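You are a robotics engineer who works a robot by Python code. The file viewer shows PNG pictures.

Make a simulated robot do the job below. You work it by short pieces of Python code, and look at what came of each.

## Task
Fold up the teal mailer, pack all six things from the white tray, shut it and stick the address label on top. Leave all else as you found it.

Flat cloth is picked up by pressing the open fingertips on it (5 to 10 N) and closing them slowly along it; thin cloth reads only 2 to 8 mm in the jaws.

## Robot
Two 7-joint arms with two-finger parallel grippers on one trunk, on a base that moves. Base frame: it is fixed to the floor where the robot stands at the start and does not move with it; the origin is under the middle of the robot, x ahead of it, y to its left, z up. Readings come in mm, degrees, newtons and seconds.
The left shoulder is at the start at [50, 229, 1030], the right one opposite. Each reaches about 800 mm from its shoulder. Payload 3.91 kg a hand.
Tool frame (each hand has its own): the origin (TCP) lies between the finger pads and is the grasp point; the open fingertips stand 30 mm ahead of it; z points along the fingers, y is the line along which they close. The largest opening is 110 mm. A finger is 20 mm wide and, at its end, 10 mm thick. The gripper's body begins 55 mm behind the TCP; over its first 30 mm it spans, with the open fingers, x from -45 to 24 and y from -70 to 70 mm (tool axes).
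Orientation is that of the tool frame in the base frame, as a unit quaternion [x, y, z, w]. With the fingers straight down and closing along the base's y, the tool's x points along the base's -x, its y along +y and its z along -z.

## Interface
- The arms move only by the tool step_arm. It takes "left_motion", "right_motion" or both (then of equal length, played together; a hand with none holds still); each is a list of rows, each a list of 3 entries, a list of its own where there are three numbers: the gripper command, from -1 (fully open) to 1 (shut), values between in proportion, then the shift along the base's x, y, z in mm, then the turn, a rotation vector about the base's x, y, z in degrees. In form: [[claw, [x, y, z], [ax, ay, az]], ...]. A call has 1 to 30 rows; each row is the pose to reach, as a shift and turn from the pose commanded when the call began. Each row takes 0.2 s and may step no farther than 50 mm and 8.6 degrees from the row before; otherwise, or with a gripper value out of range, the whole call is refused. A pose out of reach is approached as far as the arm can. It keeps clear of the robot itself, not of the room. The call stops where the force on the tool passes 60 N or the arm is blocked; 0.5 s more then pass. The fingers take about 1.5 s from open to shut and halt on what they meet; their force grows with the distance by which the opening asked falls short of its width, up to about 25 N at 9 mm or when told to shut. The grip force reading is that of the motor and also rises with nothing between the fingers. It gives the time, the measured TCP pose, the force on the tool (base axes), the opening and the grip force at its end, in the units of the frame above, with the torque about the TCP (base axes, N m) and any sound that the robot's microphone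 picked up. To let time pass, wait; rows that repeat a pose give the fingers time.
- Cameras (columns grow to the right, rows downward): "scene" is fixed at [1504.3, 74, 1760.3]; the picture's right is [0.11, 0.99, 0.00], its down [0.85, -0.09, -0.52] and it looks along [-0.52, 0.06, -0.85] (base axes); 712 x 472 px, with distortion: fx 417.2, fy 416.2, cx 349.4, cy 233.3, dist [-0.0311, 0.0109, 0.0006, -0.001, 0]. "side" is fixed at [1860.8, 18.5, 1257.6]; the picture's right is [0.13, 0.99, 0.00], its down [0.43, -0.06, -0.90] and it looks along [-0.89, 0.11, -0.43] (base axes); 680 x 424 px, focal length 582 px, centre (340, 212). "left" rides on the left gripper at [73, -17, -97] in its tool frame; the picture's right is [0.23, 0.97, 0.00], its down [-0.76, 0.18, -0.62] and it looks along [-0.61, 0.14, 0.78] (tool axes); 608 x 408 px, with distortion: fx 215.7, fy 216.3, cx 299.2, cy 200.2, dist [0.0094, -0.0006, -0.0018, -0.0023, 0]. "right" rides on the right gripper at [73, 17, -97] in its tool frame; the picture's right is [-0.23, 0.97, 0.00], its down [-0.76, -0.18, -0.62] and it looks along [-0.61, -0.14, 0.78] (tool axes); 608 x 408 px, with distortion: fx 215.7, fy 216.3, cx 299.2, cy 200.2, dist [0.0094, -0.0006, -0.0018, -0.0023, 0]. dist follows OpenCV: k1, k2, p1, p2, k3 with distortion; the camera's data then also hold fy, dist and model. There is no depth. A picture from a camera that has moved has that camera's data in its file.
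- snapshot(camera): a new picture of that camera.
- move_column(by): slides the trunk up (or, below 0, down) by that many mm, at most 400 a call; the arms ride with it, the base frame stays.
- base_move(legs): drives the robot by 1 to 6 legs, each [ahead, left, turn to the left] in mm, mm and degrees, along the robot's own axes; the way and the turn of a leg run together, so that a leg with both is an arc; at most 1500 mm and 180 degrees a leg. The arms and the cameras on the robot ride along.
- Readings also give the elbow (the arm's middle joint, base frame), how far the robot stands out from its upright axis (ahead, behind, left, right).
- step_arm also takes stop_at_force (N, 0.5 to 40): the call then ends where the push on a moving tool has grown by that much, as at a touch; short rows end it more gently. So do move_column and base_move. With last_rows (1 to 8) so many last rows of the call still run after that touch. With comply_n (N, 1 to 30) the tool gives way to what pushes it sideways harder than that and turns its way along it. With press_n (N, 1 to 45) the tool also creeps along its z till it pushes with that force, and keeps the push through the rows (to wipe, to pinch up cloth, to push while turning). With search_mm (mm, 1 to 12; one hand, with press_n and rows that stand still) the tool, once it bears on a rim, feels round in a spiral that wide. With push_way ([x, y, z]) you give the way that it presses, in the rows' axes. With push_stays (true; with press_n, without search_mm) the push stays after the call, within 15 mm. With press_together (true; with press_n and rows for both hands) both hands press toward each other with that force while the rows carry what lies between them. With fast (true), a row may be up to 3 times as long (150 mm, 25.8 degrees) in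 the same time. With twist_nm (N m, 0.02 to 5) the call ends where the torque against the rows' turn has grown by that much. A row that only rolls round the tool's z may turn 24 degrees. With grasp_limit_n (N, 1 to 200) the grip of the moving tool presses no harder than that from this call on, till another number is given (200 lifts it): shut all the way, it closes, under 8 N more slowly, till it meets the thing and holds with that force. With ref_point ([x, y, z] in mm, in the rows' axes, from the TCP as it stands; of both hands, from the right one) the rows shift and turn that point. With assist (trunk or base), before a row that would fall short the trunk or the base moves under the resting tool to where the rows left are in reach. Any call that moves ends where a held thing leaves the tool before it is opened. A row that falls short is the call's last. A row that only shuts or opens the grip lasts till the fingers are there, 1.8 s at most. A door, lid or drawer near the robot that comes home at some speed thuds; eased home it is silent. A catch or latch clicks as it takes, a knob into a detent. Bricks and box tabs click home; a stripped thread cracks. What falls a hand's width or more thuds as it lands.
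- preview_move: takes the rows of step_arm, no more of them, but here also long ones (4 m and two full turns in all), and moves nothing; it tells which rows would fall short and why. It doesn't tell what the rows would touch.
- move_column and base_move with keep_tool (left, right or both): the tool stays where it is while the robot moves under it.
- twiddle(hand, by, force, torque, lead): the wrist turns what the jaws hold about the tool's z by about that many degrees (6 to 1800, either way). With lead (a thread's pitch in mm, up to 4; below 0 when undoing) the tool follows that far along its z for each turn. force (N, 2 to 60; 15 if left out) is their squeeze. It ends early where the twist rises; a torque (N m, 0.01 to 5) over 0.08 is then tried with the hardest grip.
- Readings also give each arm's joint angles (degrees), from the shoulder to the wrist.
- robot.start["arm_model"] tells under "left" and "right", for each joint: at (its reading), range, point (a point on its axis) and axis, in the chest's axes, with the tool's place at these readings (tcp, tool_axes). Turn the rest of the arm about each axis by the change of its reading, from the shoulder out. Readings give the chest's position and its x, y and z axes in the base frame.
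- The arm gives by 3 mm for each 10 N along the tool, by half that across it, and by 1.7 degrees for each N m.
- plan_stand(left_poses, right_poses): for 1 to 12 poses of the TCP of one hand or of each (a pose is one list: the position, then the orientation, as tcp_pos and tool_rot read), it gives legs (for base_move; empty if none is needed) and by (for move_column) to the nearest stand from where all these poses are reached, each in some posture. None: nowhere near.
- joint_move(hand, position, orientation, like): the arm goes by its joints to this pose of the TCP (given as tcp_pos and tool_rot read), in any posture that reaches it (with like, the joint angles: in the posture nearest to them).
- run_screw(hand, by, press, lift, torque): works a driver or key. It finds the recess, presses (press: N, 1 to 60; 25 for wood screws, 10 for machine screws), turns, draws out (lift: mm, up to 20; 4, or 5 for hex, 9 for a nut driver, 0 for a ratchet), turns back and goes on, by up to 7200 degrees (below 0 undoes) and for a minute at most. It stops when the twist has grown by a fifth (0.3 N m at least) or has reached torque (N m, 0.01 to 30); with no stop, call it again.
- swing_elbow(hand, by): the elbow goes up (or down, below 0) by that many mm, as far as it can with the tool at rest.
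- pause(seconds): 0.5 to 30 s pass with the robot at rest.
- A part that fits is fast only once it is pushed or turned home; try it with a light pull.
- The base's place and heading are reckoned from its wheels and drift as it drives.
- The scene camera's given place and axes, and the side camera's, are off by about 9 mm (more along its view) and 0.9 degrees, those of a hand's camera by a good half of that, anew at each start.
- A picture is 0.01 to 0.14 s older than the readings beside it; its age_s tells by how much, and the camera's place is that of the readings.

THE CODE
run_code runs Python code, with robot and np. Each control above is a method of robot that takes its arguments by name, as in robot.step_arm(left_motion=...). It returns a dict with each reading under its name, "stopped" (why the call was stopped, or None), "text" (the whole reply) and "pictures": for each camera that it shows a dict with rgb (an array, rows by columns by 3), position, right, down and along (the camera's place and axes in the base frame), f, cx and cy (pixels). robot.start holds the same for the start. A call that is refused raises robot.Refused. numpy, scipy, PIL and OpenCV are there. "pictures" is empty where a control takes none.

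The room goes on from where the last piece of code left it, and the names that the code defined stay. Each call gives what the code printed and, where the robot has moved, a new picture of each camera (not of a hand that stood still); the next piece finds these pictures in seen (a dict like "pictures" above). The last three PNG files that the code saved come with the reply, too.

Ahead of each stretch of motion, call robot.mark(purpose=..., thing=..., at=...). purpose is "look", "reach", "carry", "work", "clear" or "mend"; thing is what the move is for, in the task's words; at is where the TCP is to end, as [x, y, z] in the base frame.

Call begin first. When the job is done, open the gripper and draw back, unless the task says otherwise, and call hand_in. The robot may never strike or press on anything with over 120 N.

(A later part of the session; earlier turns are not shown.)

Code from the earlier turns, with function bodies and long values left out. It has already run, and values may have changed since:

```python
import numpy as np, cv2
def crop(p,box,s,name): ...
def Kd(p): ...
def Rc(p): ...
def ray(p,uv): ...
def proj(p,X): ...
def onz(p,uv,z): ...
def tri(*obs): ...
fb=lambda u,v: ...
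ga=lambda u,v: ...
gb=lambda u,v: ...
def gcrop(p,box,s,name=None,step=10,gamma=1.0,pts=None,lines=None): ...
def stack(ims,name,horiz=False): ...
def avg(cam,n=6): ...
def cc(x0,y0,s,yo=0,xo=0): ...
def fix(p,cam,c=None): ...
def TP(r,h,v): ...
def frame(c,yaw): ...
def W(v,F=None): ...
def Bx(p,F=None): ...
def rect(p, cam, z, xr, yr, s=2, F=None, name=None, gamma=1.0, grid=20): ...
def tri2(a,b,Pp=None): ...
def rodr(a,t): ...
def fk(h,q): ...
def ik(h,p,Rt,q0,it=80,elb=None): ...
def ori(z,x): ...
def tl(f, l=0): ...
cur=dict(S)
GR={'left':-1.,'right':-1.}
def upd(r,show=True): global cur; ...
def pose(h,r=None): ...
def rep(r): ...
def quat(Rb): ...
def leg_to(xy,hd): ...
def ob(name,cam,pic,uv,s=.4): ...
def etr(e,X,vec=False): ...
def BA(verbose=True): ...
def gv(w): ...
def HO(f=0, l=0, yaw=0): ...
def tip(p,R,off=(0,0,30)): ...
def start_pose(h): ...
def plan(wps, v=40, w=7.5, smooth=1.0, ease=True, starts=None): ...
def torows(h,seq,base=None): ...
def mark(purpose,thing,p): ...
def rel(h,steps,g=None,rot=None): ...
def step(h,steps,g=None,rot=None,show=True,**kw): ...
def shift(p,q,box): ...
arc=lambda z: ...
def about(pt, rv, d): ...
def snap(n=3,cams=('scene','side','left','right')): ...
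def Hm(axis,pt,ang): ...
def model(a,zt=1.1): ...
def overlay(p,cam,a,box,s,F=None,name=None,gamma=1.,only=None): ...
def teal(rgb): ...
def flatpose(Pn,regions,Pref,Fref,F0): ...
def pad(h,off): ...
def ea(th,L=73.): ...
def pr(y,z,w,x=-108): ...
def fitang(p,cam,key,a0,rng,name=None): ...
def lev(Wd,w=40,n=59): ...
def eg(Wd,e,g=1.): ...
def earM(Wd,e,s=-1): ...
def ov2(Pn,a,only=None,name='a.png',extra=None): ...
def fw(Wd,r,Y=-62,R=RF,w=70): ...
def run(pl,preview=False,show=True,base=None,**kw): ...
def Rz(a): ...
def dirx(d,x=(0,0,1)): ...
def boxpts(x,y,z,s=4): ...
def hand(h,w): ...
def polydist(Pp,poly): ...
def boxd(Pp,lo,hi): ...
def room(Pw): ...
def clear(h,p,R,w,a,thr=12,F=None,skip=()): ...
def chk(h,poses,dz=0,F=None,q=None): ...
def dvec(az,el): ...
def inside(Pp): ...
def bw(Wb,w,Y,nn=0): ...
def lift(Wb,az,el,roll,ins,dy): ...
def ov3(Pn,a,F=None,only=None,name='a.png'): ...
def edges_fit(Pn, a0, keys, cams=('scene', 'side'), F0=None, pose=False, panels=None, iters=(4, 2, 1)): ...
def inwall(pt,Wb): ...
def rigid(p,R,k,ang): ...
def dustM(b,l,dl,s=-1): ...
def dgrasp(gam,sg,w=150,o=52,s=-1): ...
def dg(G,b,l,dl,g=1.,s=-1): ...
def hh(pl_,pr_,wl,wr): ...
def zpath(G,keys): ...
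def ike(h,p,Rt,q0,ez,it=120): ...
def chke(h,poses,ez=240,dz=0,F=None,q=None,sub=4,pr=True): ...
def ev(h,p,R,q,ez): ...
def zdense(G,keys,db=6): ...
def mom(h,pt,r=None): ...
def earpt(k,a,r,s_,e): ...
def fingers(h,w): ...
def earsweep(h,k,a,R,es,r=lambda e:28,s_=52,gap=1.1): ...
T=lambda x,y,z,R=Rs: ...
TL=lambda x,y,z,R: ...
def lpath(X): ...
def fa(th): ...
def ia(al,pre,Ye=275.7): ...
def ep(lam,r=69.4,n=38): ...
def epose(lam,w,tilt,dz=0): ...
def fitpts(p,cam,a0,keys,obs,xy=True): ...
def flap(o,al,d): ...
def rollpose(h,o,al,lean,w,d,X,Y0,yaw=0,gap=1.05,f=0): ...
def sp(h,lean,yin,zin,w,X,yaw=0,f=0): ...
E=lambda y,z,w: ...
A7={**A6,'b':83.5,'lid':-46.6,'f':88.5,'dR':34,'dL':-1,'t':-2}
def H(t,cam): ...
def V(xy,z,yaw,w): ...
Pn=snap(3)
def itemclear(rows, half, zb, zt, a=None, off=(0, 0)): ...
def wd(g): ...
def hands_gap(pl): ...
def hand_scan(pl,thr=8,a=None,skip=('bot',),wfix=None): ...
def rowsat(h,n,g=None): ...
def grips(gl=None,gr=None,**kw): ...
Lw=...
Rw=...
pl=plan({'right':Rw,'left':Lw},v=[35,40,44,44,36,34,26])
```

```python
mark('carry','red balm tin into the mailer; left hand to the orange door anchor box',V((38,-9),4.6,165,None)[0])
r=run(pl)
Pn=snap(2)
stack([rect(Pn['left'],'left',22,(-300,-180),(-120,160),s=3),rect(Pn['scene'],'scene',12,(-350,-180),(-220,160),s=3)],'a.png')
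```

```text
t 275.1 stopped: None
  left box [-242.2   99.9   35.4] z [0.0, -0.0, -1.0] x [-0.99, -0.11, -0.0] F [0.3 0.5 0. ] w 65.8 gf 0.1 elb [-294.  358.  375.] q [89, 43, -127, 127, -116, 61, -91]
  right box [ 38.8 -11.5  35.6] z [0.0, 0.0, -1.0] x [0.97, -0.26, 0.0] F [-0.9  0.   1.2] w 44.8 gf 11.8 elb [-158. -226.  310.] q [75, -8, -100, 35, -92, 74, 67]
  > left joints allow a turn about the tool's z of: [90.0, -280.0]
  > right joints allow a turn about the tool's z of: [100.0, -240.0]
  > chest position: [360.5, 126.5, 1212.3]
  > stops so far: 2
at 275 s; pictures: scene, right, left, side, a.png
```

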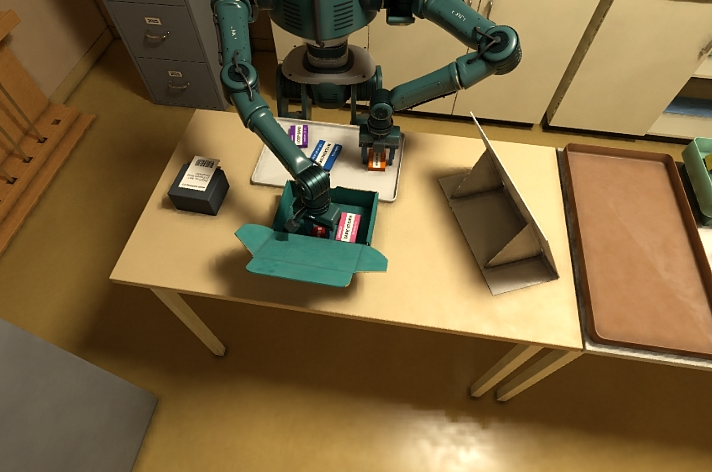

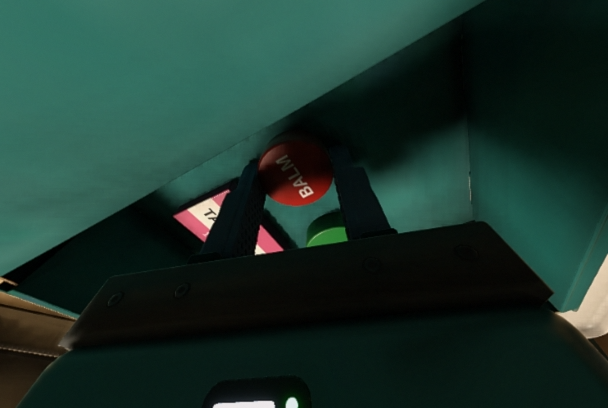

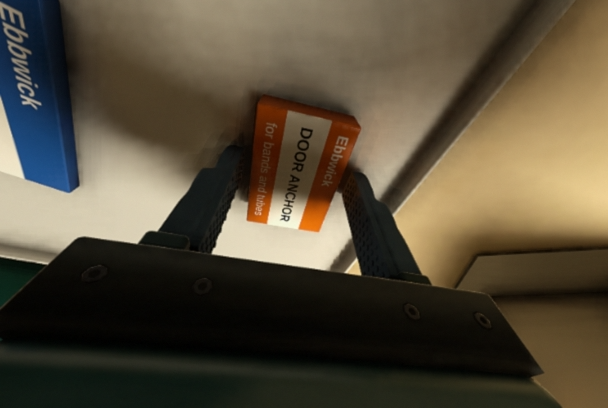

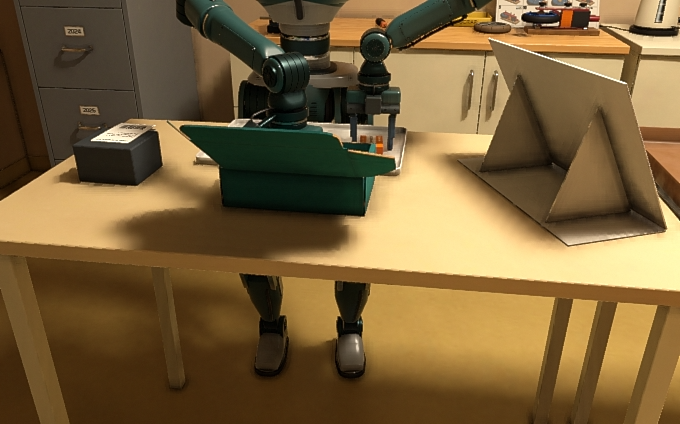

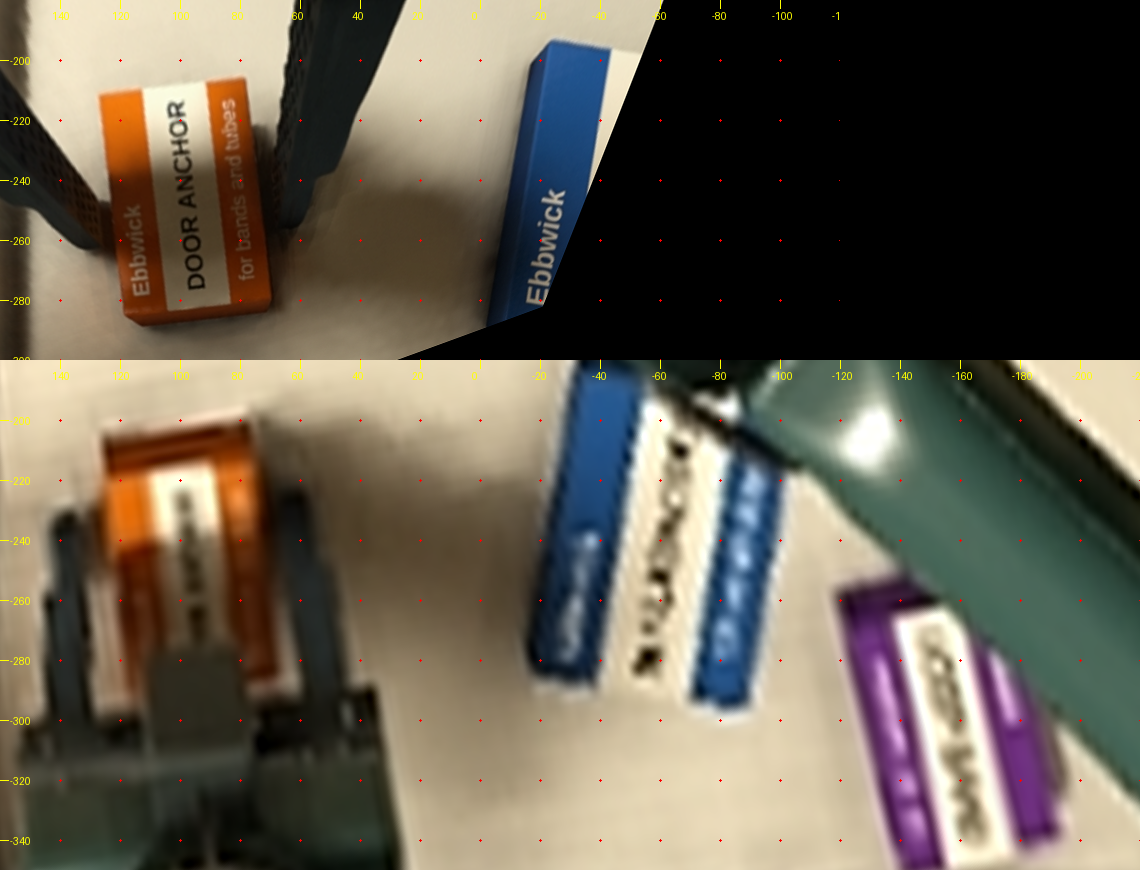

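```python
mark('reach','orange door anchor box (right lets go of the red tin)',start_pose('left')[0])
grips(1.0,gv(53))
Rw=[V((38,-11),50,165,53),V((33,-14),102,166,53),V((-110,-75),106,176,60),V((-265,-142),98,189,72),V((-298,-155.5),62,192.7,72),V((-298,-155.5),28,192.7,72),V((-298,-155.5),7,192.7,72)]
Lw=[V((-242,100),25,6,None),V((-240,100),55,6,None),V((-165,95),104,4,None),V((-30,68),110,1,None),V((8,61),98,0,None),V((8,61),55,0,None),V((8,61),23,0,None)]
pl=plan({'right':Rw,'left':Lw},v=[35,40,45,45,36,34,26])
print(hands_gap(pl));hand_scan({'right':pl['right'][:-3],'left':pl['left'][3:]},thr=7);print(itemclear(pl['left'],(38,25),33,12,off=(3,0)))
r=run(pl,preview=True)
chk('right',pl['right'][-1:])
```

```text
t 276.5 w 49.3 52.5 gf 11.5 0.0 None
[208, 205, 193, 160, 114, 72, 50, 59, 83, 114, 162, 186, 199, 202, 202, 202]
(29.0, 'iL', [6.0, 61.0, 108.0])
16 every row is in reach
[-298. -156.   37.] q [  76.   25. -119.  134. -124.   75.  113.] err 0.1 reach 276 elbO [-281. -357.  313.] {}
at 277 s; pictures: scene, right, left, side
```

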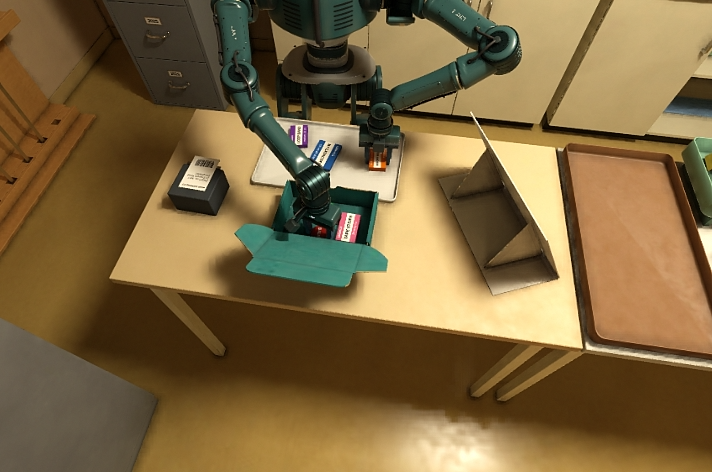

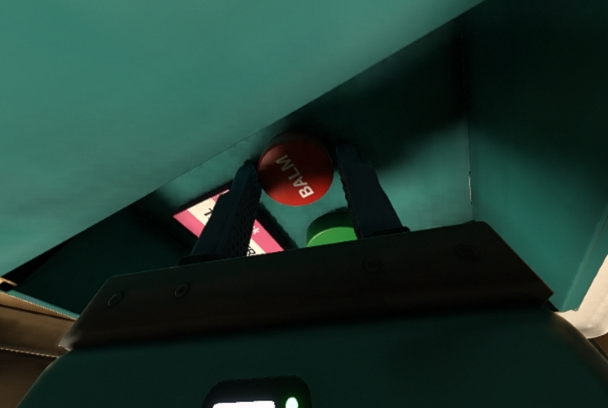

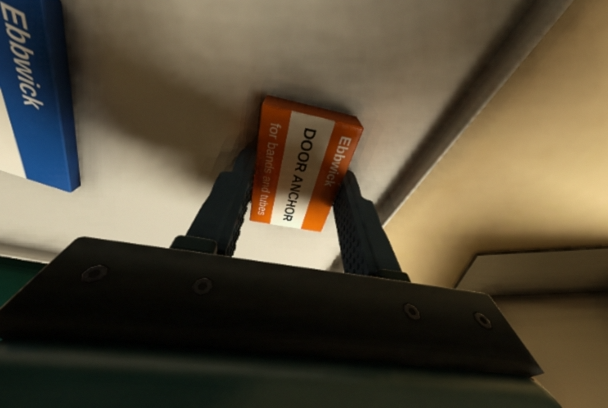

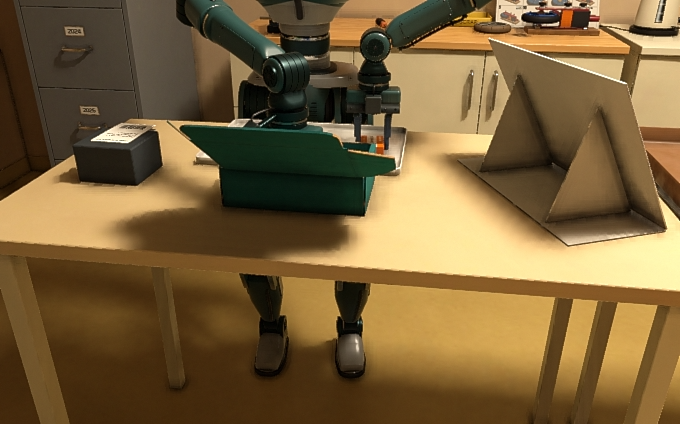

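```python
mark('carry','orange door anchor box into the mailer; right hand to the purple loop band box',V((8,61),16,0,None)[0])
r=run(pl)
r=step('left',[(0,0,-4),(0,0,-8),(0,0,-11),(0,0,-14)],stop_at_force=2)
Pn=snap(2)
stack([rect(Pn['right'],'right',20,(-360,-180),(-220,0),s=3),rect(Pn['scene'],'scene',11,(-350,-170),(-220,20),s=3)],'a.png',True)
```

```text
t 280.6 stopped: None
  left box [ 8.6 60.  54.1] z [0.0, -0.0, -1.0] x [-1.0, -0.0, -0.0] F [ 0.1 -0.3 -0.3] w 49.2 gf 11.6 elb [-213.  232.  363.] q [86, 15, -112, 66, -84, 67, -137]
  right box [-297.2 -154.    37.8] z [-0.0, -0.0, -1.0] x [0.97, 0.22, -0.0] F [ 0.  -0.4  0.5] w 76.6 gf 0.0 elb [-144. -400.  311.] q [76, 24, -119, 134, -124, 76, 112]
  > left joints allow a turn about the tool's z of: [30.0, -320.0]
  > right joints allow a turn about the tool's z of: [100.0, -310.0]
  > chest position: [361.4, 125.8, 1211.0]
  > stops so far: 2
t 281.9 stopped: stopped in row 4 (left hand): the force on the tool changed by as much as was asked; the commanded pose now lies on the row's line, as far along as the tool got
  left box [ 7.6 60.1 46.9] z [0.0, -0.0, -1.0] x [-1.0, -0.0, -0.0] F [ 0.3 -0.3  0.6] w 49.2 gf 12.2 elb [-211.  230.  357.] q [85, 15, -113, 65, -84, 66, -138]
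  right box [-297.3 -154.    37.8] z [-0.0, -0.0, -1.0] x [0.97, 0.22, -0.0] F [-0.2 -0.5  0.7] w 71.7 gf 0.0 elb [-144. -400.  311.] q [76, 24, -119, 134, -124, 76, 112]
  > left joints allow a turn about the tool's z of: [30.0, -320.0]
  > chest position: [361.3, 125.8, 1211.0]
  > stops so far: 2
  > stopped in row 4 (left hand): the force on the tool changed by as much as was asked; the commanded pose now lies on the row's line, as far along as the tool got
at 282 s; pictures: scene, right, left, side, a.png
```

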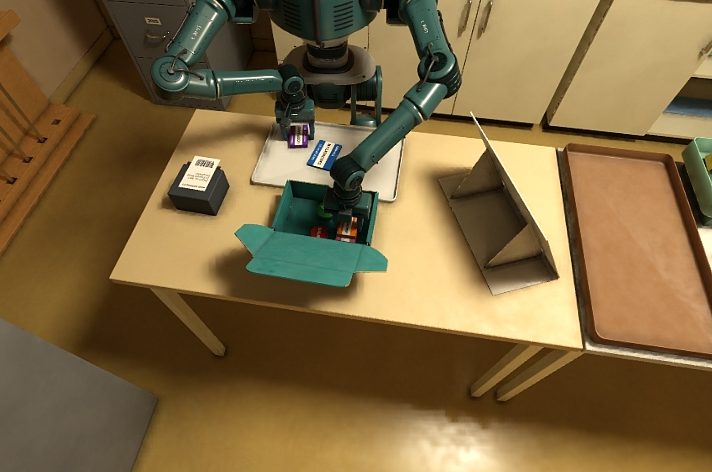

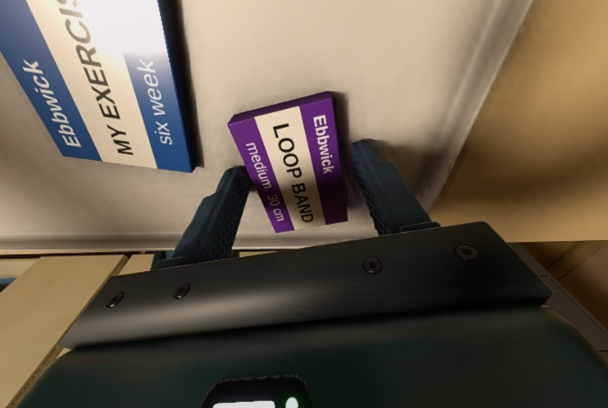

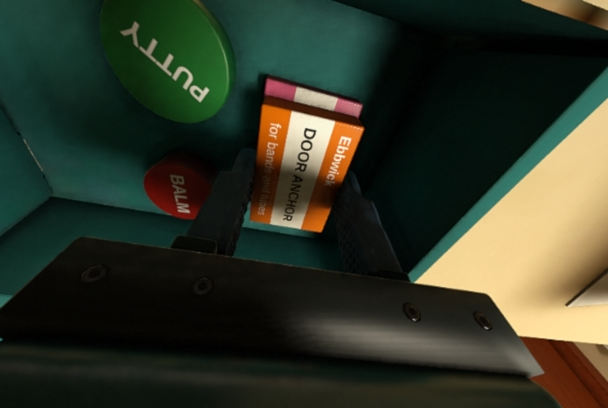

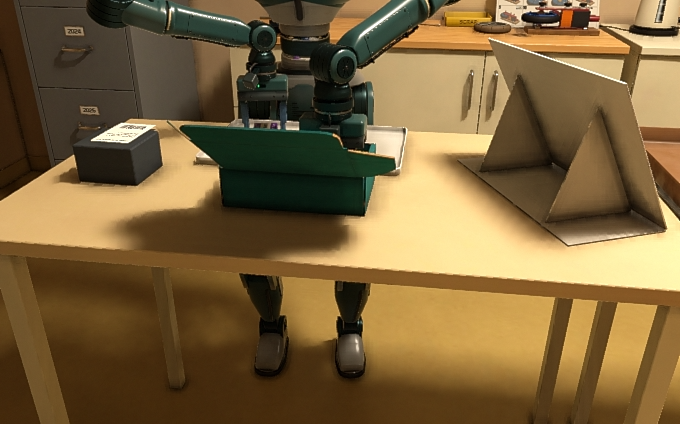

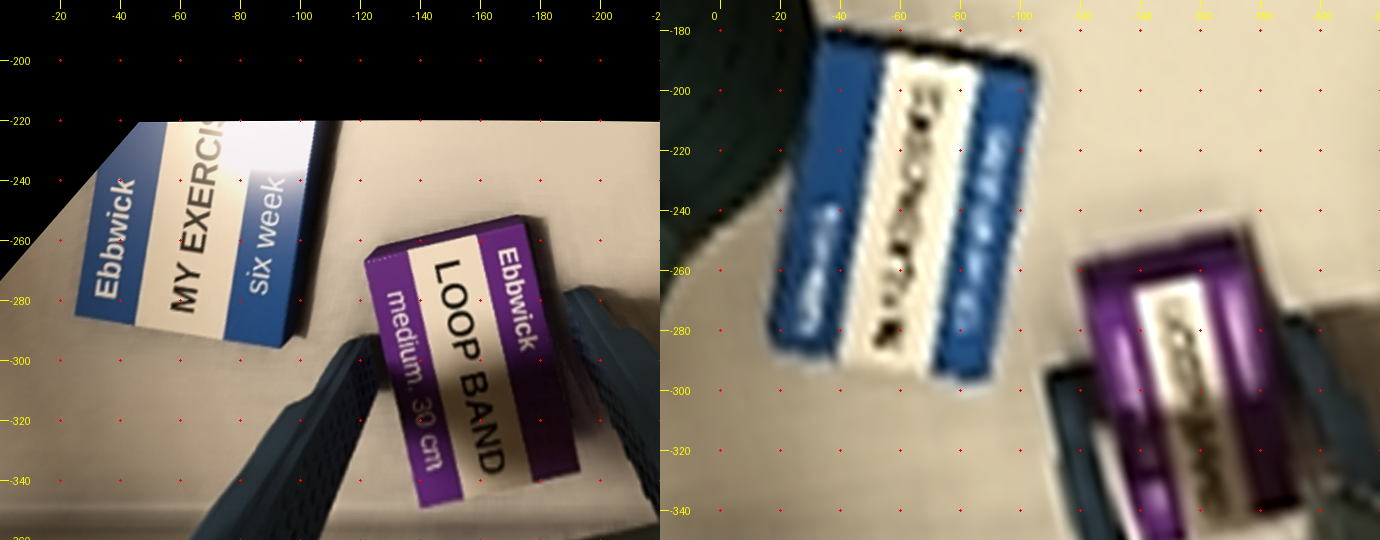

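```python
mark('reach','purple loop band box (left lets go of the orange box)',start_pose('right')[0])
grips(gv(58),1.0)
Lw=[V((8,60),60,0,58),V((3,61),102,0,58),V((-110,55),106,-3,72),V((-215,-25),98,-8,92),V((-240,-60),62,-9.5,92),V((-240,-60),28,-9.5,92),V((-240,-60),6.5,-9.5,92)]
Rw=[V((-297,-154),30,192.7,None),V((-280,-165),70,191,None),V((-165,-175),104,187,None),V((-25,-85),110,181,None),V((4,-65),98,180,None),V((4,-65),50,180,None),V((4,-65),6,180,None)]
pl=plan({'right':Rw,'left':Lw},v=[35,40,45,45,36,34,26])
print(hands_gap(pl));hand_scan({'left':pl['left'][:-3],'right':pl['right'][3:]},thr=6);print(itemclear(pl['right'],(43,27),35,14,off=(-5,0)))
r=run(pl,preview=True)
chk('left',pl['left'][-1:])
```

```text
t 283.4 w 57.9 54.2 gf 0.1 12.3 None
[199, 198, 187, 153, 120, 84, 47, 51, 83, 121, 143, 152, 152, 152, 152]
(21.3, 'iR', [1.0, -67.0, 111.0])
15 every row is in reach
[-240.  -60.   37.] q [  87.   10. -121.  115. -107.   63.  -87.] err 0.0 reach 360 elbO [-272.  249.  366.] {}
at 283 s; pictures: scene, right, left, side
```

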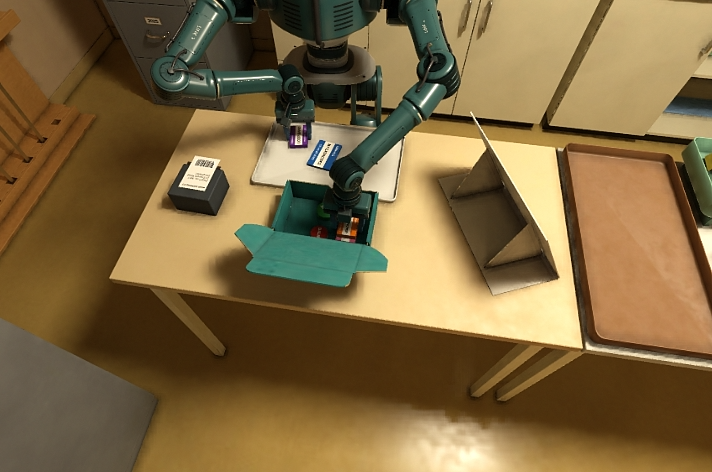

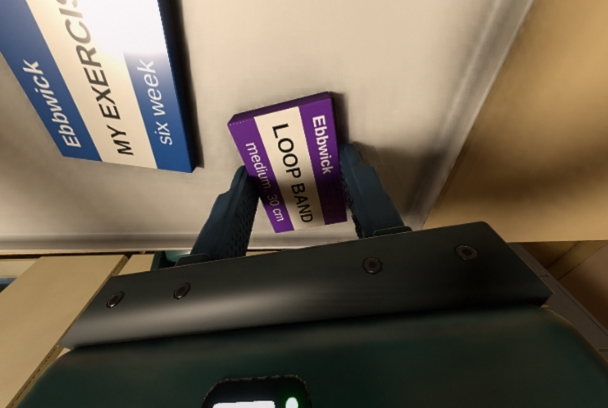

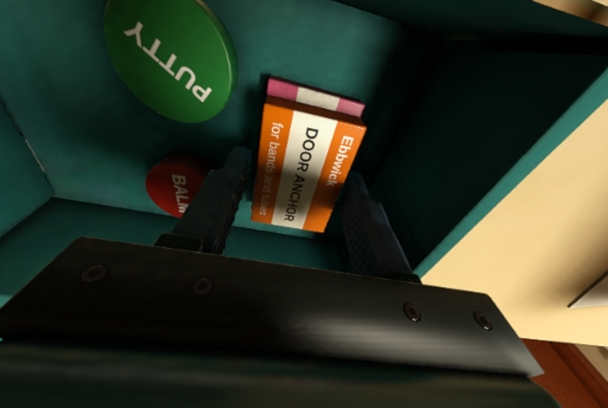

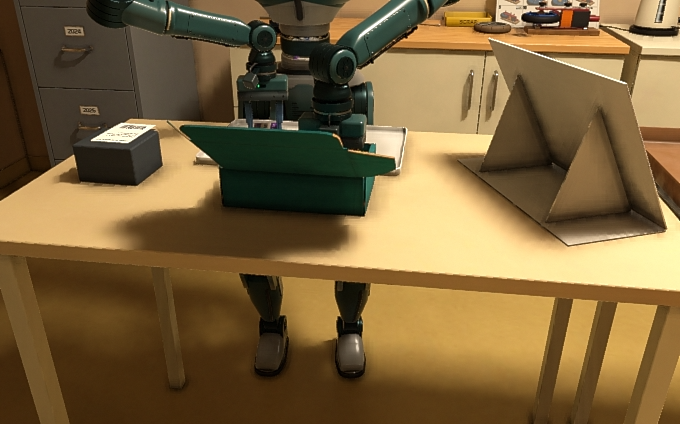

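```python
Rw=[V((-297,-154),30,192.7,None),V((-280,-165),70,191,None),V((-165,-175),104,187,None),V((-25,-85),110,181,None),V((4,-66.5),98,180,None),V((4,-66.5),50,180,None),V((4,-66.5),6.2,180,None)]
pl=plan({'right':Rw,'left':Lw},v=[35,40,45,45,36,30,24])
mark('carry','purple loop band box into the mailer; left hand to the blue booklet',V((4,-66.5),6.2,180,None)[0])
r=run(pl)
Pn=snap(2)
stack([rect(Pn['left'],'left',11,(-310,-170),(-140,20),s=3),rect(Pn['right'],'right',20,(-80,80),(-130,60),s=3,gamma=.6)],'a.png',True)
```

```text
t 287.1 stopped: None
  left box [-238.9  -60.    36.2] z [0.01, 0.0, -1.0] x [-0.99, 0.17, -0.01] F [-0.2 -0.7  0.1] w 91.7 gf 0.0 elb [-204.  206.  360.] q [86, 10, -120, 115, -109, 64, -88]
  right box [  4.5 -69.4  35.3] z [0.0, 0.0, -1.0] x [1.0, 0.0, 0.0] F [0.5 0.3 3. ] w 53.6 gf 12.0 elb [-134. -317.  331.] q [78, 9, -105, 64, -93, 70, 65]
  > left joints allow a turn about the tool's z of: [90.0, -300.0]
  > right joints allow a turn about the tool's z of: [100.0, -230.0]
  > chest position: [361.3, 127.3, 1216.0]
  > stops so far: 2
at 287 s; pictures: scene, right, left, side, a.png
```

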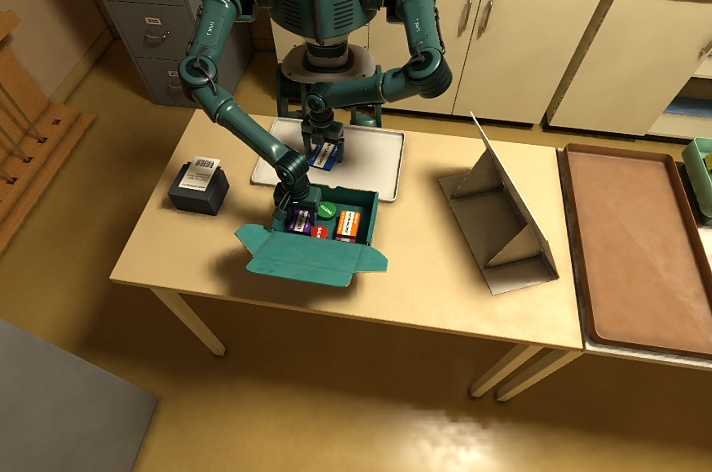

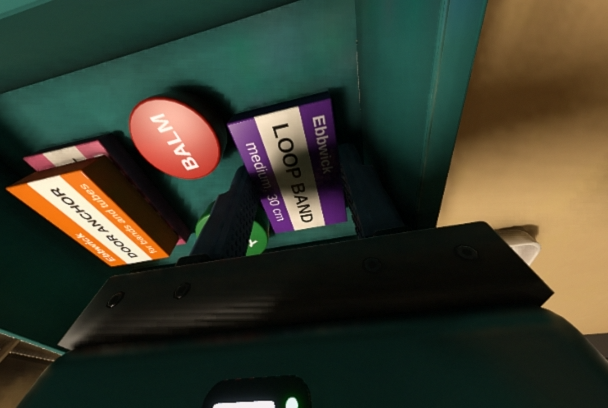

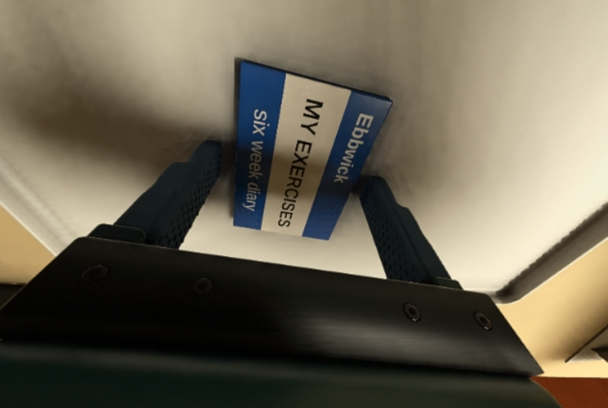

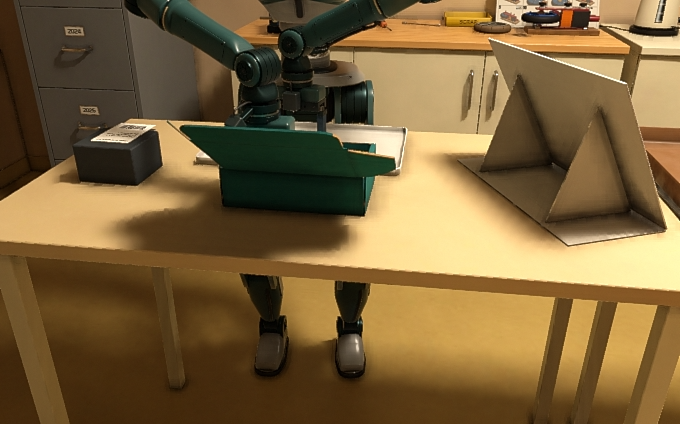

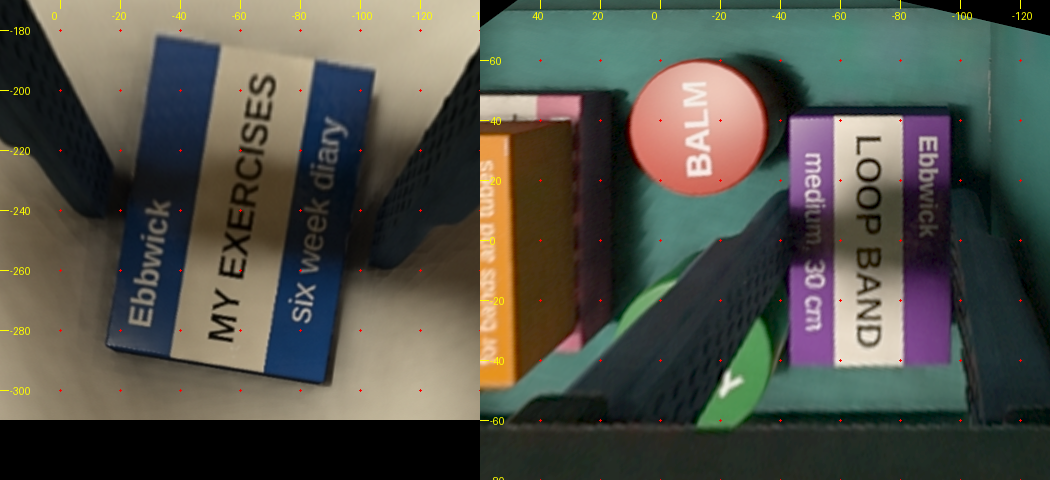

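```python
mark('reach','blue booklet (right lets go of the purple box)',start_pose('left')[0])
grips(1.0,gv(59),grasp_limit_n=18)
Pn=snap(3)
print(robot.start['arm_model']['right'])
```

```text
t 288.2 w 73.5 59.0 gf 15.7 0.0 None
{'at': [94.84, 39.46, -64.4, 110.66, -75.29, 115.16, -104.65], 'range': [[-66.0, 170.0], [-23.0, 147.0], [-147.0, 147.0], [2.0, 144.0], [-164.0, 164.0], [-115.0, 115.0], [-172.0, 172.0]], 'point': [[50.0, -164.6, 0.0], [50.0, -229.0, 0.0], [121.5, -288.1, 6.1], [299.2, -412.1, 29.8], [339.3, -335.0, 75.2], [386.0, -156.3, 161.9], [386.0, -156.3, 106.9]], 'axis': [[0.0, -1.0, 0.0], [0.0843, 0.0, -0.9964], [0.7694, -0.6355, 0.0651], [-0.3496, -0.3336, 0.8755], [0.2289, 0.8757, 0.4251], [-0.9675, 0.2529, 0.0], [0.0, 0.0, -1.0]], 'slides': [False, False, False, False, False, False, False], 'tcp': [386.0, -156.4, -28.1], 'tool_axes': [[-1.0, -0.0001, 0.0], [-0.0001, 1.0, 0.0], [0.0, 0.0, -1.0]]}
at 288 s; pictures: scene, right, left, side
```

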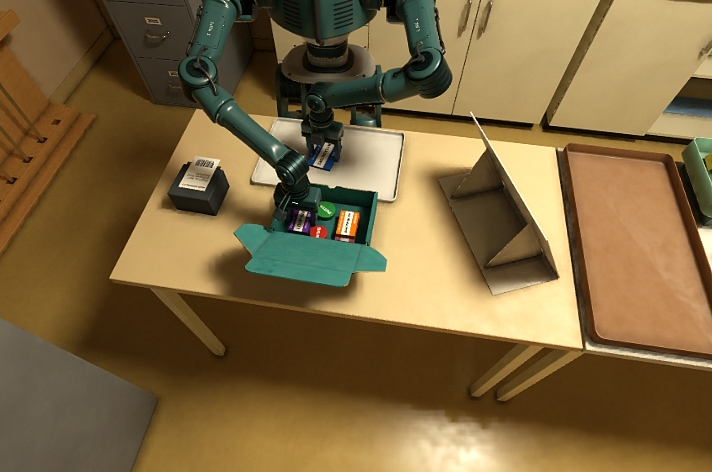

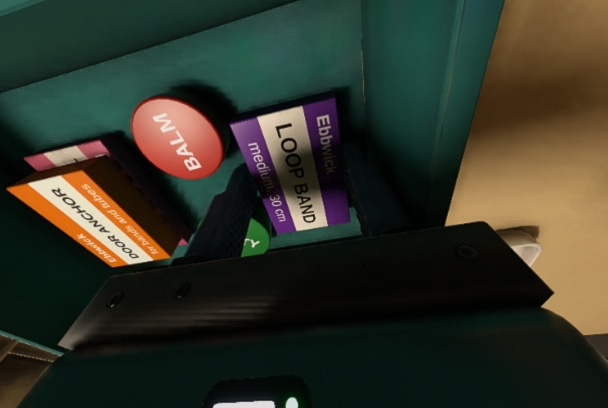

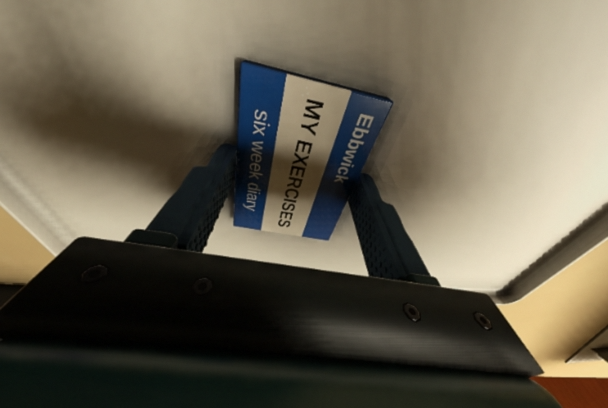

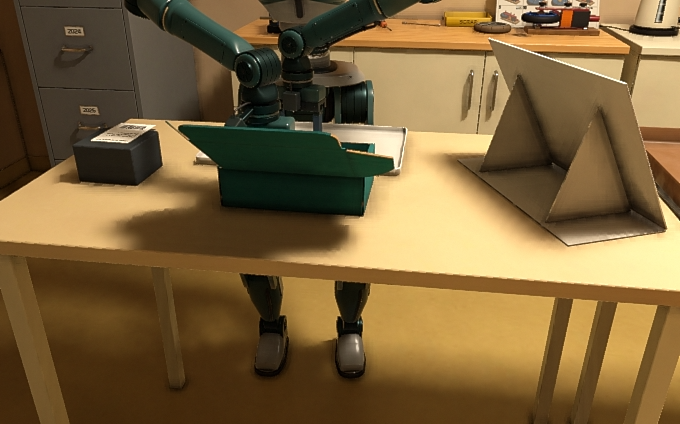

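```python
A8,F8=edges_fit(Pn,A7,['b','lid','dR','dL','t'],pose=True,iters=(2,1))
print(F8['c'],F8['yaw'],Bx(F8['c']))
stack([overlay(Pn['scene'],'scene',A8,(225,170,400,295),6,F=F8),overlay(Pn['side'],'side',A8,(155,110,405,225),4.2,F=F8)],'a.png')
overlay(Pn['right'],'right',A8,(0,0,608,300),2,F=F8,name='b.png',gamma=.6)
```

```text
{'b': 83.5, 'lid': -47.1, 'dR': 35.0, 'dL': -1.0, 't': -1.1} [-0.1 -2.   0.6]
[887.7  78.7 820. ] -16.53245649967607 [-0.1 -2.   0. ]
at 288 s; pictures: a.png, b.png
```

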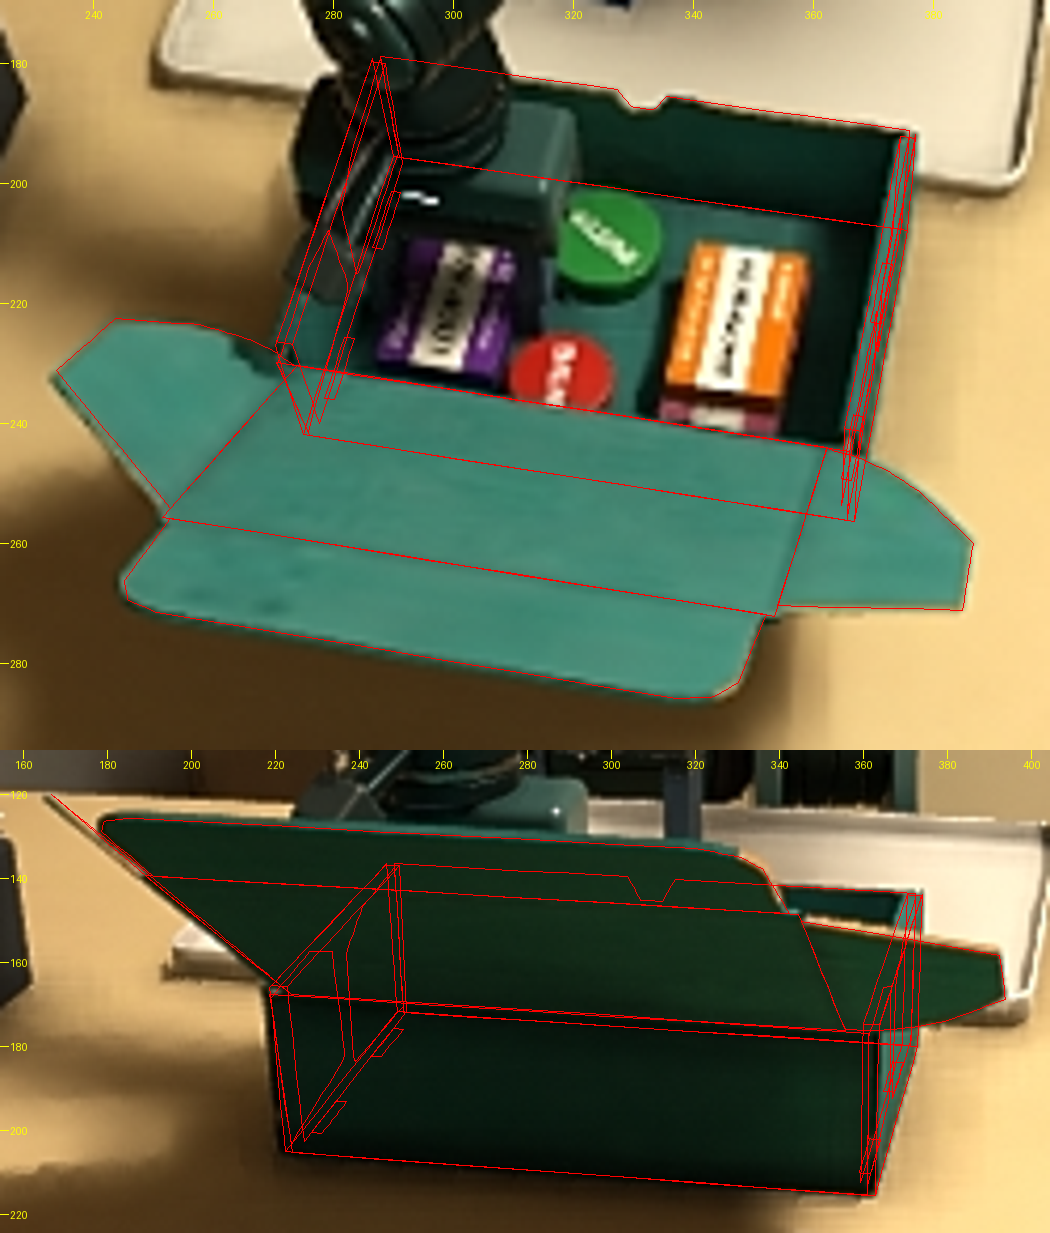

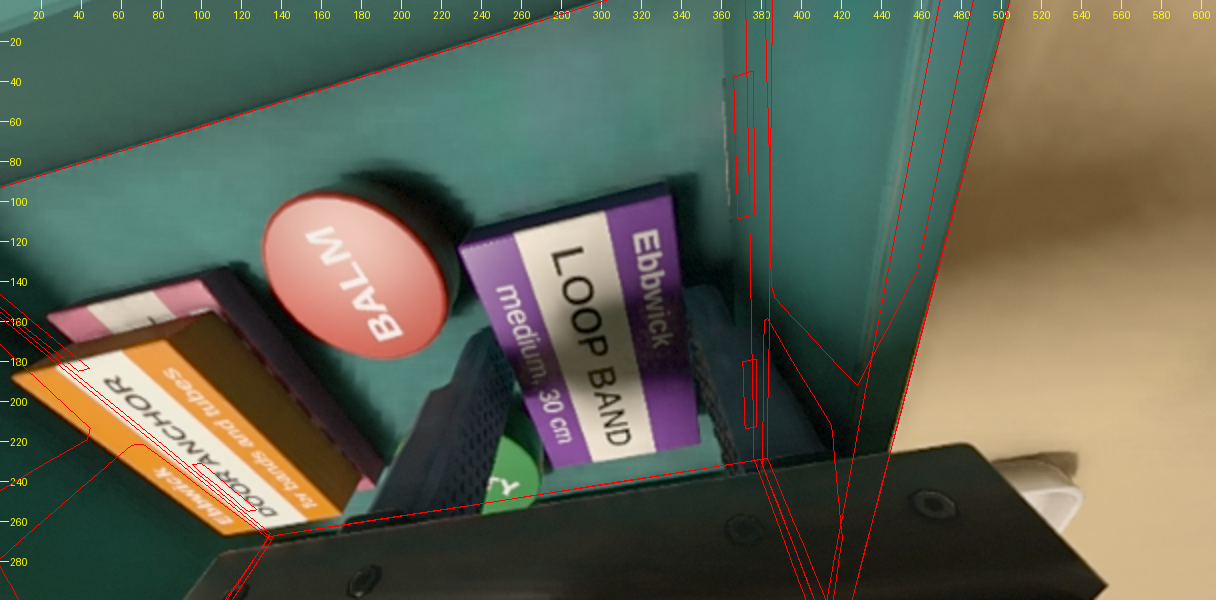

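```python
B=F8;rad=np.radians
def hinge(b): return np.array([78+74.5*np.cos(rad(b)),0,1.1+74.5*np.sin(rad(b))])
def flapF(b,phi,d,sg):
    ua=np.array([np.cos(rad(phi)),0,np.sin(rad(phi))]);n=np.array([-ua[2],0,ua[0]]);y=np.array([0,1.,0])
    s=sg*np.cos(rad(d))*y+np.sin(rad(d))*n;m=-sg*np.sin(rad(d))*y+np.cos(rad(d))*n
    return hinge(b)+sg*111*y,ua,s,m
def Rpinch(b,phi,d,psi,a=112,s=48,back=0,dy=1.3,dm=0):
    O,ua,sd,m=flapF(b,phi,d,-1);z=-(np.sin(rad(psi))*ua+np.cos(rad(psi))*sd);x=np.cos(rad(psi))*ua-np.sin(rad(psi))*sd
    return O+a*ua+s*sd+dm*m+[0,dy,0]-(15+back)*z,np.c_[x,np.cross(z,x),z]
def ang(b,phi,dR,dL,t): return {**A8,'b':b,'lid':phi-b,'dR':dR,'dL':dL,'t':t}
tipc=np.array([[x,y,30.] for x in(-10,10) for y in(-10,10)])
def touch(P,m,R,gap=0):
    # shut fingertip placed so that its foremost corner(s) along m lie at P
    c=tipc@R.T;k=c@m;wgt=np.exp((k-k.max())/1.5);wgt/=wgt.sum();c0=wgt@c;c0=c0+m*(k.max()-c0@m)
    return P-c0-gap*m,R
def Lflap(b,phi,d,R,a=112,s=42,dy=2.5,gap=0):
    O,ua,sd,m=flapF(b,phi,d,1);return touch(O+a*ua+s*sd-1.05*m+[0,dy,0],m,R,gap)
def tuckF(b,phi,t):
    ua=np.array([np.cos(rad(phi)),0,np.sin(rad(phi))]);w=np.array([np.cos(rad(phi+t)),0,np.sin(rad(phi+t))]);m=np.array([-w[2],0,w[0]])
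    return hinge(b)+153.5*ua,w,m
def Ltuck(b,phi,t,R,s=48,y=-10,gap=0):
    O,w,m=tuckF(b,phi,t);return touch(O+s*w-1.05*m+[0,y,0],m,R,gap)
seqR=[(83.5,36.4,35,15,45),(83.5,36.4,35,15,0),(83.5,48,39,32,0),(83.5,62,45,52,0),(86,80,52,52,0),(89,100,60,52,0),(90,102,93,52,0),(90,120,93,52,0),(90,138,93,52,0),(90,138,93,52,50)]
q=None
for b,phi,d,psi,bk in seqR:
    p,R=Rpinch(b,phi,d,psi,back=bk);print((b,phi,d,psi),R[:,2].round(2),clear('right',p,R,3,ang(b,phi,d,0,0),thr=15,skip=('dR',)));q=chk('right',[(p,R)],q=q)
q=None;RL=HO(12,-40,0)
for b,phi,d in [(89,100,-15),(89,100,0),(89,100,45),(90,102,93),(90,120,93),(90,135,93)]:
    p,R=Lflap(b,phi,d,RL);print((b,phi,d),clear('left',p,R,0,ang(b,phi,93,max(d,0),0),thr=12));q=chk('left',[(p,R)],q=q)
RT=HO(8,0,0)
for phi,t in [(138,0),(138,30),(138,65),(145,90),(152,105),(163,100)]:
    p,R=Ltuck(90,phi,t,RT);print((phi,t),clear('left',p,R,0,ang(90,phi,90,90,t),thr=12),hh((p,R),Rpinch(90,138,93,52),0,3));q=chk('left',[(p,R)],q=q)
```

```text
(83.5, 36.4, 35, 15) [ 0.1  0.8 -0.6] []
[ 153. -196.  200.] q [ 75.  33. -73.  48. -55.  65. -17.] err 0.0 reach 574 elbO [-295. -396.  330.] {}
(83.5, 36.4, 35, 15) [ 0.1  0.8 -0.6] []
[ 158. -161.  173.] q [ 73.  27. -73.  43. -56.  62. -19.] err 0.1 reach 583 elbO [-284. -366.  319.] {}
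(83.5, 48, 39, 32) [ 0.   0.7 -0.8] []
[ 138. -157.  190.] q [ 80.  27. -80.  49. -63.  68. -14.] err 0.1 reach 572 elbO [-279. -368.  348.] {}
(83.5, 62, 45, 52) [ 0.   0.4 -0.9] []
[ 109. -150.  203.] q [ 87.  27. -89.  59. -72.  72.  -3.] err 0.0 reach 551 elbO [-275. -368.  382.] {}
(86, 80, 52, 52) [ 0.3  0.4 -0.9] []
[  60. -145.  205.] q [ 92.  40. -98.  94. -97.  54.  29.] err 0.0 reach 446 elbO [-306. -427.  402.] {}
(89, 100, 60, 52) [ 0.7  0.3 -0.7] []
[   9. -138.  189.] q [  88.   43. -103.  117. -144.   59.   70.] err 0.0 reach 353 elbO [-316. -441.  384.] {}
(90, 102, 93, 52) [ 0.8 -0.  -0.6] []
[  -4. -107.  185.] q [  81.   26.  -98.  112. -151.   91.  102.] err 0.0 reach 374 elbO [-274. -358.  350.] {}
(90, 120, 93, 52) [ 0.9 -0.  -0.4] []
[ -33. -107.  154.] q [  91.   14. -126.  115. -164.   98.  131.] err 0.0 reach 361 elbO [-256. -301.  389.] {}
(90, 138, 93, 52) [ 1.  -0.  -0.1] []
[ -52. -107.  116.] q [  89.   -6. -147.  106. -164.  111.  155.] err 0.8 reach 398 elbO [-257. -201.  375.] {}
(90, 138, 93, 52) [ 1.  -0.  -0.1] []
[-102. -105.  119.] q [  91.  -11. -147.  113. -155.  115.  161.] err 12.6 reach 371 elbO [-263. -171.  386.] {}
(89, 100, -15) [('fp', 'dL', 10.4), ('fm', 'dL', 11.1)]
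[ 76. 166. 218.] q [  69.   26.  -44.   51.  -90.   88. -172.] err 0.2 reach 569 elbO [-312.  339.  307.] {'stand': 71}
(89, 100, 0) [('fp', 'dL', 0.0), ('fm', 'dL', 0.1)]
[ 66. 172. 213.] q [  67.   29.  -44.   54.  -89.   88. -171.] err 0.0 reach 561 elbO [-321.  350.  299.] {'stand': 62}
(89, 100, 45) [('fp', 'dL', 6.8), ('fm', 'dL', 1.8)]
[ 37. 171. 199.] q [  61.   34.  -43.   66.  -88.   86. -167.] err 0.1 reach 534 elbO [-345.  374.  279.] {'stand': 45}
(90, 102, 93) [('fp', 'dL', 10.2), ('fm', 'dL', 2.5)]
[ 10. 139. 193.] q [  56.   36.  -43.   78.  -89.   83. -160.] err 0.1 reach 500 elbO [-361.  384.  263.] {'stand': 36}
(90, 120, 93) [('fp', 'dL', 10.3), ('fm', 'dL', 2.5)]
[-18. 139. 168.] q [  50.   40.  -42.   85.  -89.   80. -159.] err 0.0 reach 477 elbO [-386.  400.  248.] {'stand': 26}
(90, 135, 93) [('fp', 'dL', 10.4), ('fm', 'dL', 2.5)]
[-34. 139. 142.] q [  45.   42.  -42.   88.  -90.   77. -160.] err 0.0 reach 468 elbO [-403.  408.  238.] {'stand': 16}
(138, 0) [('fp', 't', 0.0), ('fm', 't', 0.0)] 77.2
[-65. -10. 242.] q [  74.   16.  -64.   97. -112.  109. -116.] err 0.0 reach 433 elbO [-287.  283.  319.] {}
(138, 30) [('fp', 't', 0.0), ('fm', 't', 0.0)] 54.4
[-77. -10. 220.] q [  71.   17.  -65.  100. -113.  108. -114.] err 0.0 reach 421 elbO [-293.  290.  305.] {}
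(138, 65) [('fp', 't', 0.0), ('fm', 't', 0.0)] 28.8
[-94. -10. 189.] q [  67.   19.  -67.  104. -116.  106. -112.] err 0.0 reach 405 elbO [-303.  299.  287.] {'stand': 81}
(145, 90) [('fp', 't', 0.0), ('fm', 't', 0.0)] 21.4
[-90. -10. 153.] q [  64.   20.  -70.  103. -120.  102. -114.] err 0.0 reach 412 elbO [-310.  301.  272.] {'stand': 74}
(152, 105) [('fp', 't', 0.0), ('fm', 't', 0.0)] 22.3
[-83. -10. 129.] q [  62.   19.  -72.  100. -122.   99. -115.] err 0.0 reach 422 elbO [-313.  300.  263.] {'stand': 74}
(163, 100) [('fp', 'f', 0.2), ('fp', 't', 0.0), ('fm', 'f', 0.0), ('fm', 't', 0.0)] 5.2
[-90. -10. 101.] q [  60.   20.  -74.  100. -125.   96. -115.] err 0.0 reach 423 elbO [-321.  302.  250.] {'stand': 73}
at 288 s; pictures: none, as the robot has not moved
```

```python
def pv(h,poses,g=None):
    return run({h:[(p,R,GR[h] if g is None else g) for p,R,*_ in poses]},preview=True)
up=[V((4,-67),105,180,None)[:2],(np.array([80,-170,190.]),HO(3,25,135))]
pv('right',up+[Rpinch(b,phi,d,psi,back=bk) for b,phi,d,psi,bk in seqR])
```

```text
12 right hand would fall short: row 10, 11, 12 (row 10: the arm would meet the other arm; short by 17.0 mm and 7.0 degrees; the last pose is in reach with the trunk moved by -200.0 mm; with assist the robot looks for a place from which the rows are in reach)
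at 288 s; pictures: scene, side
```

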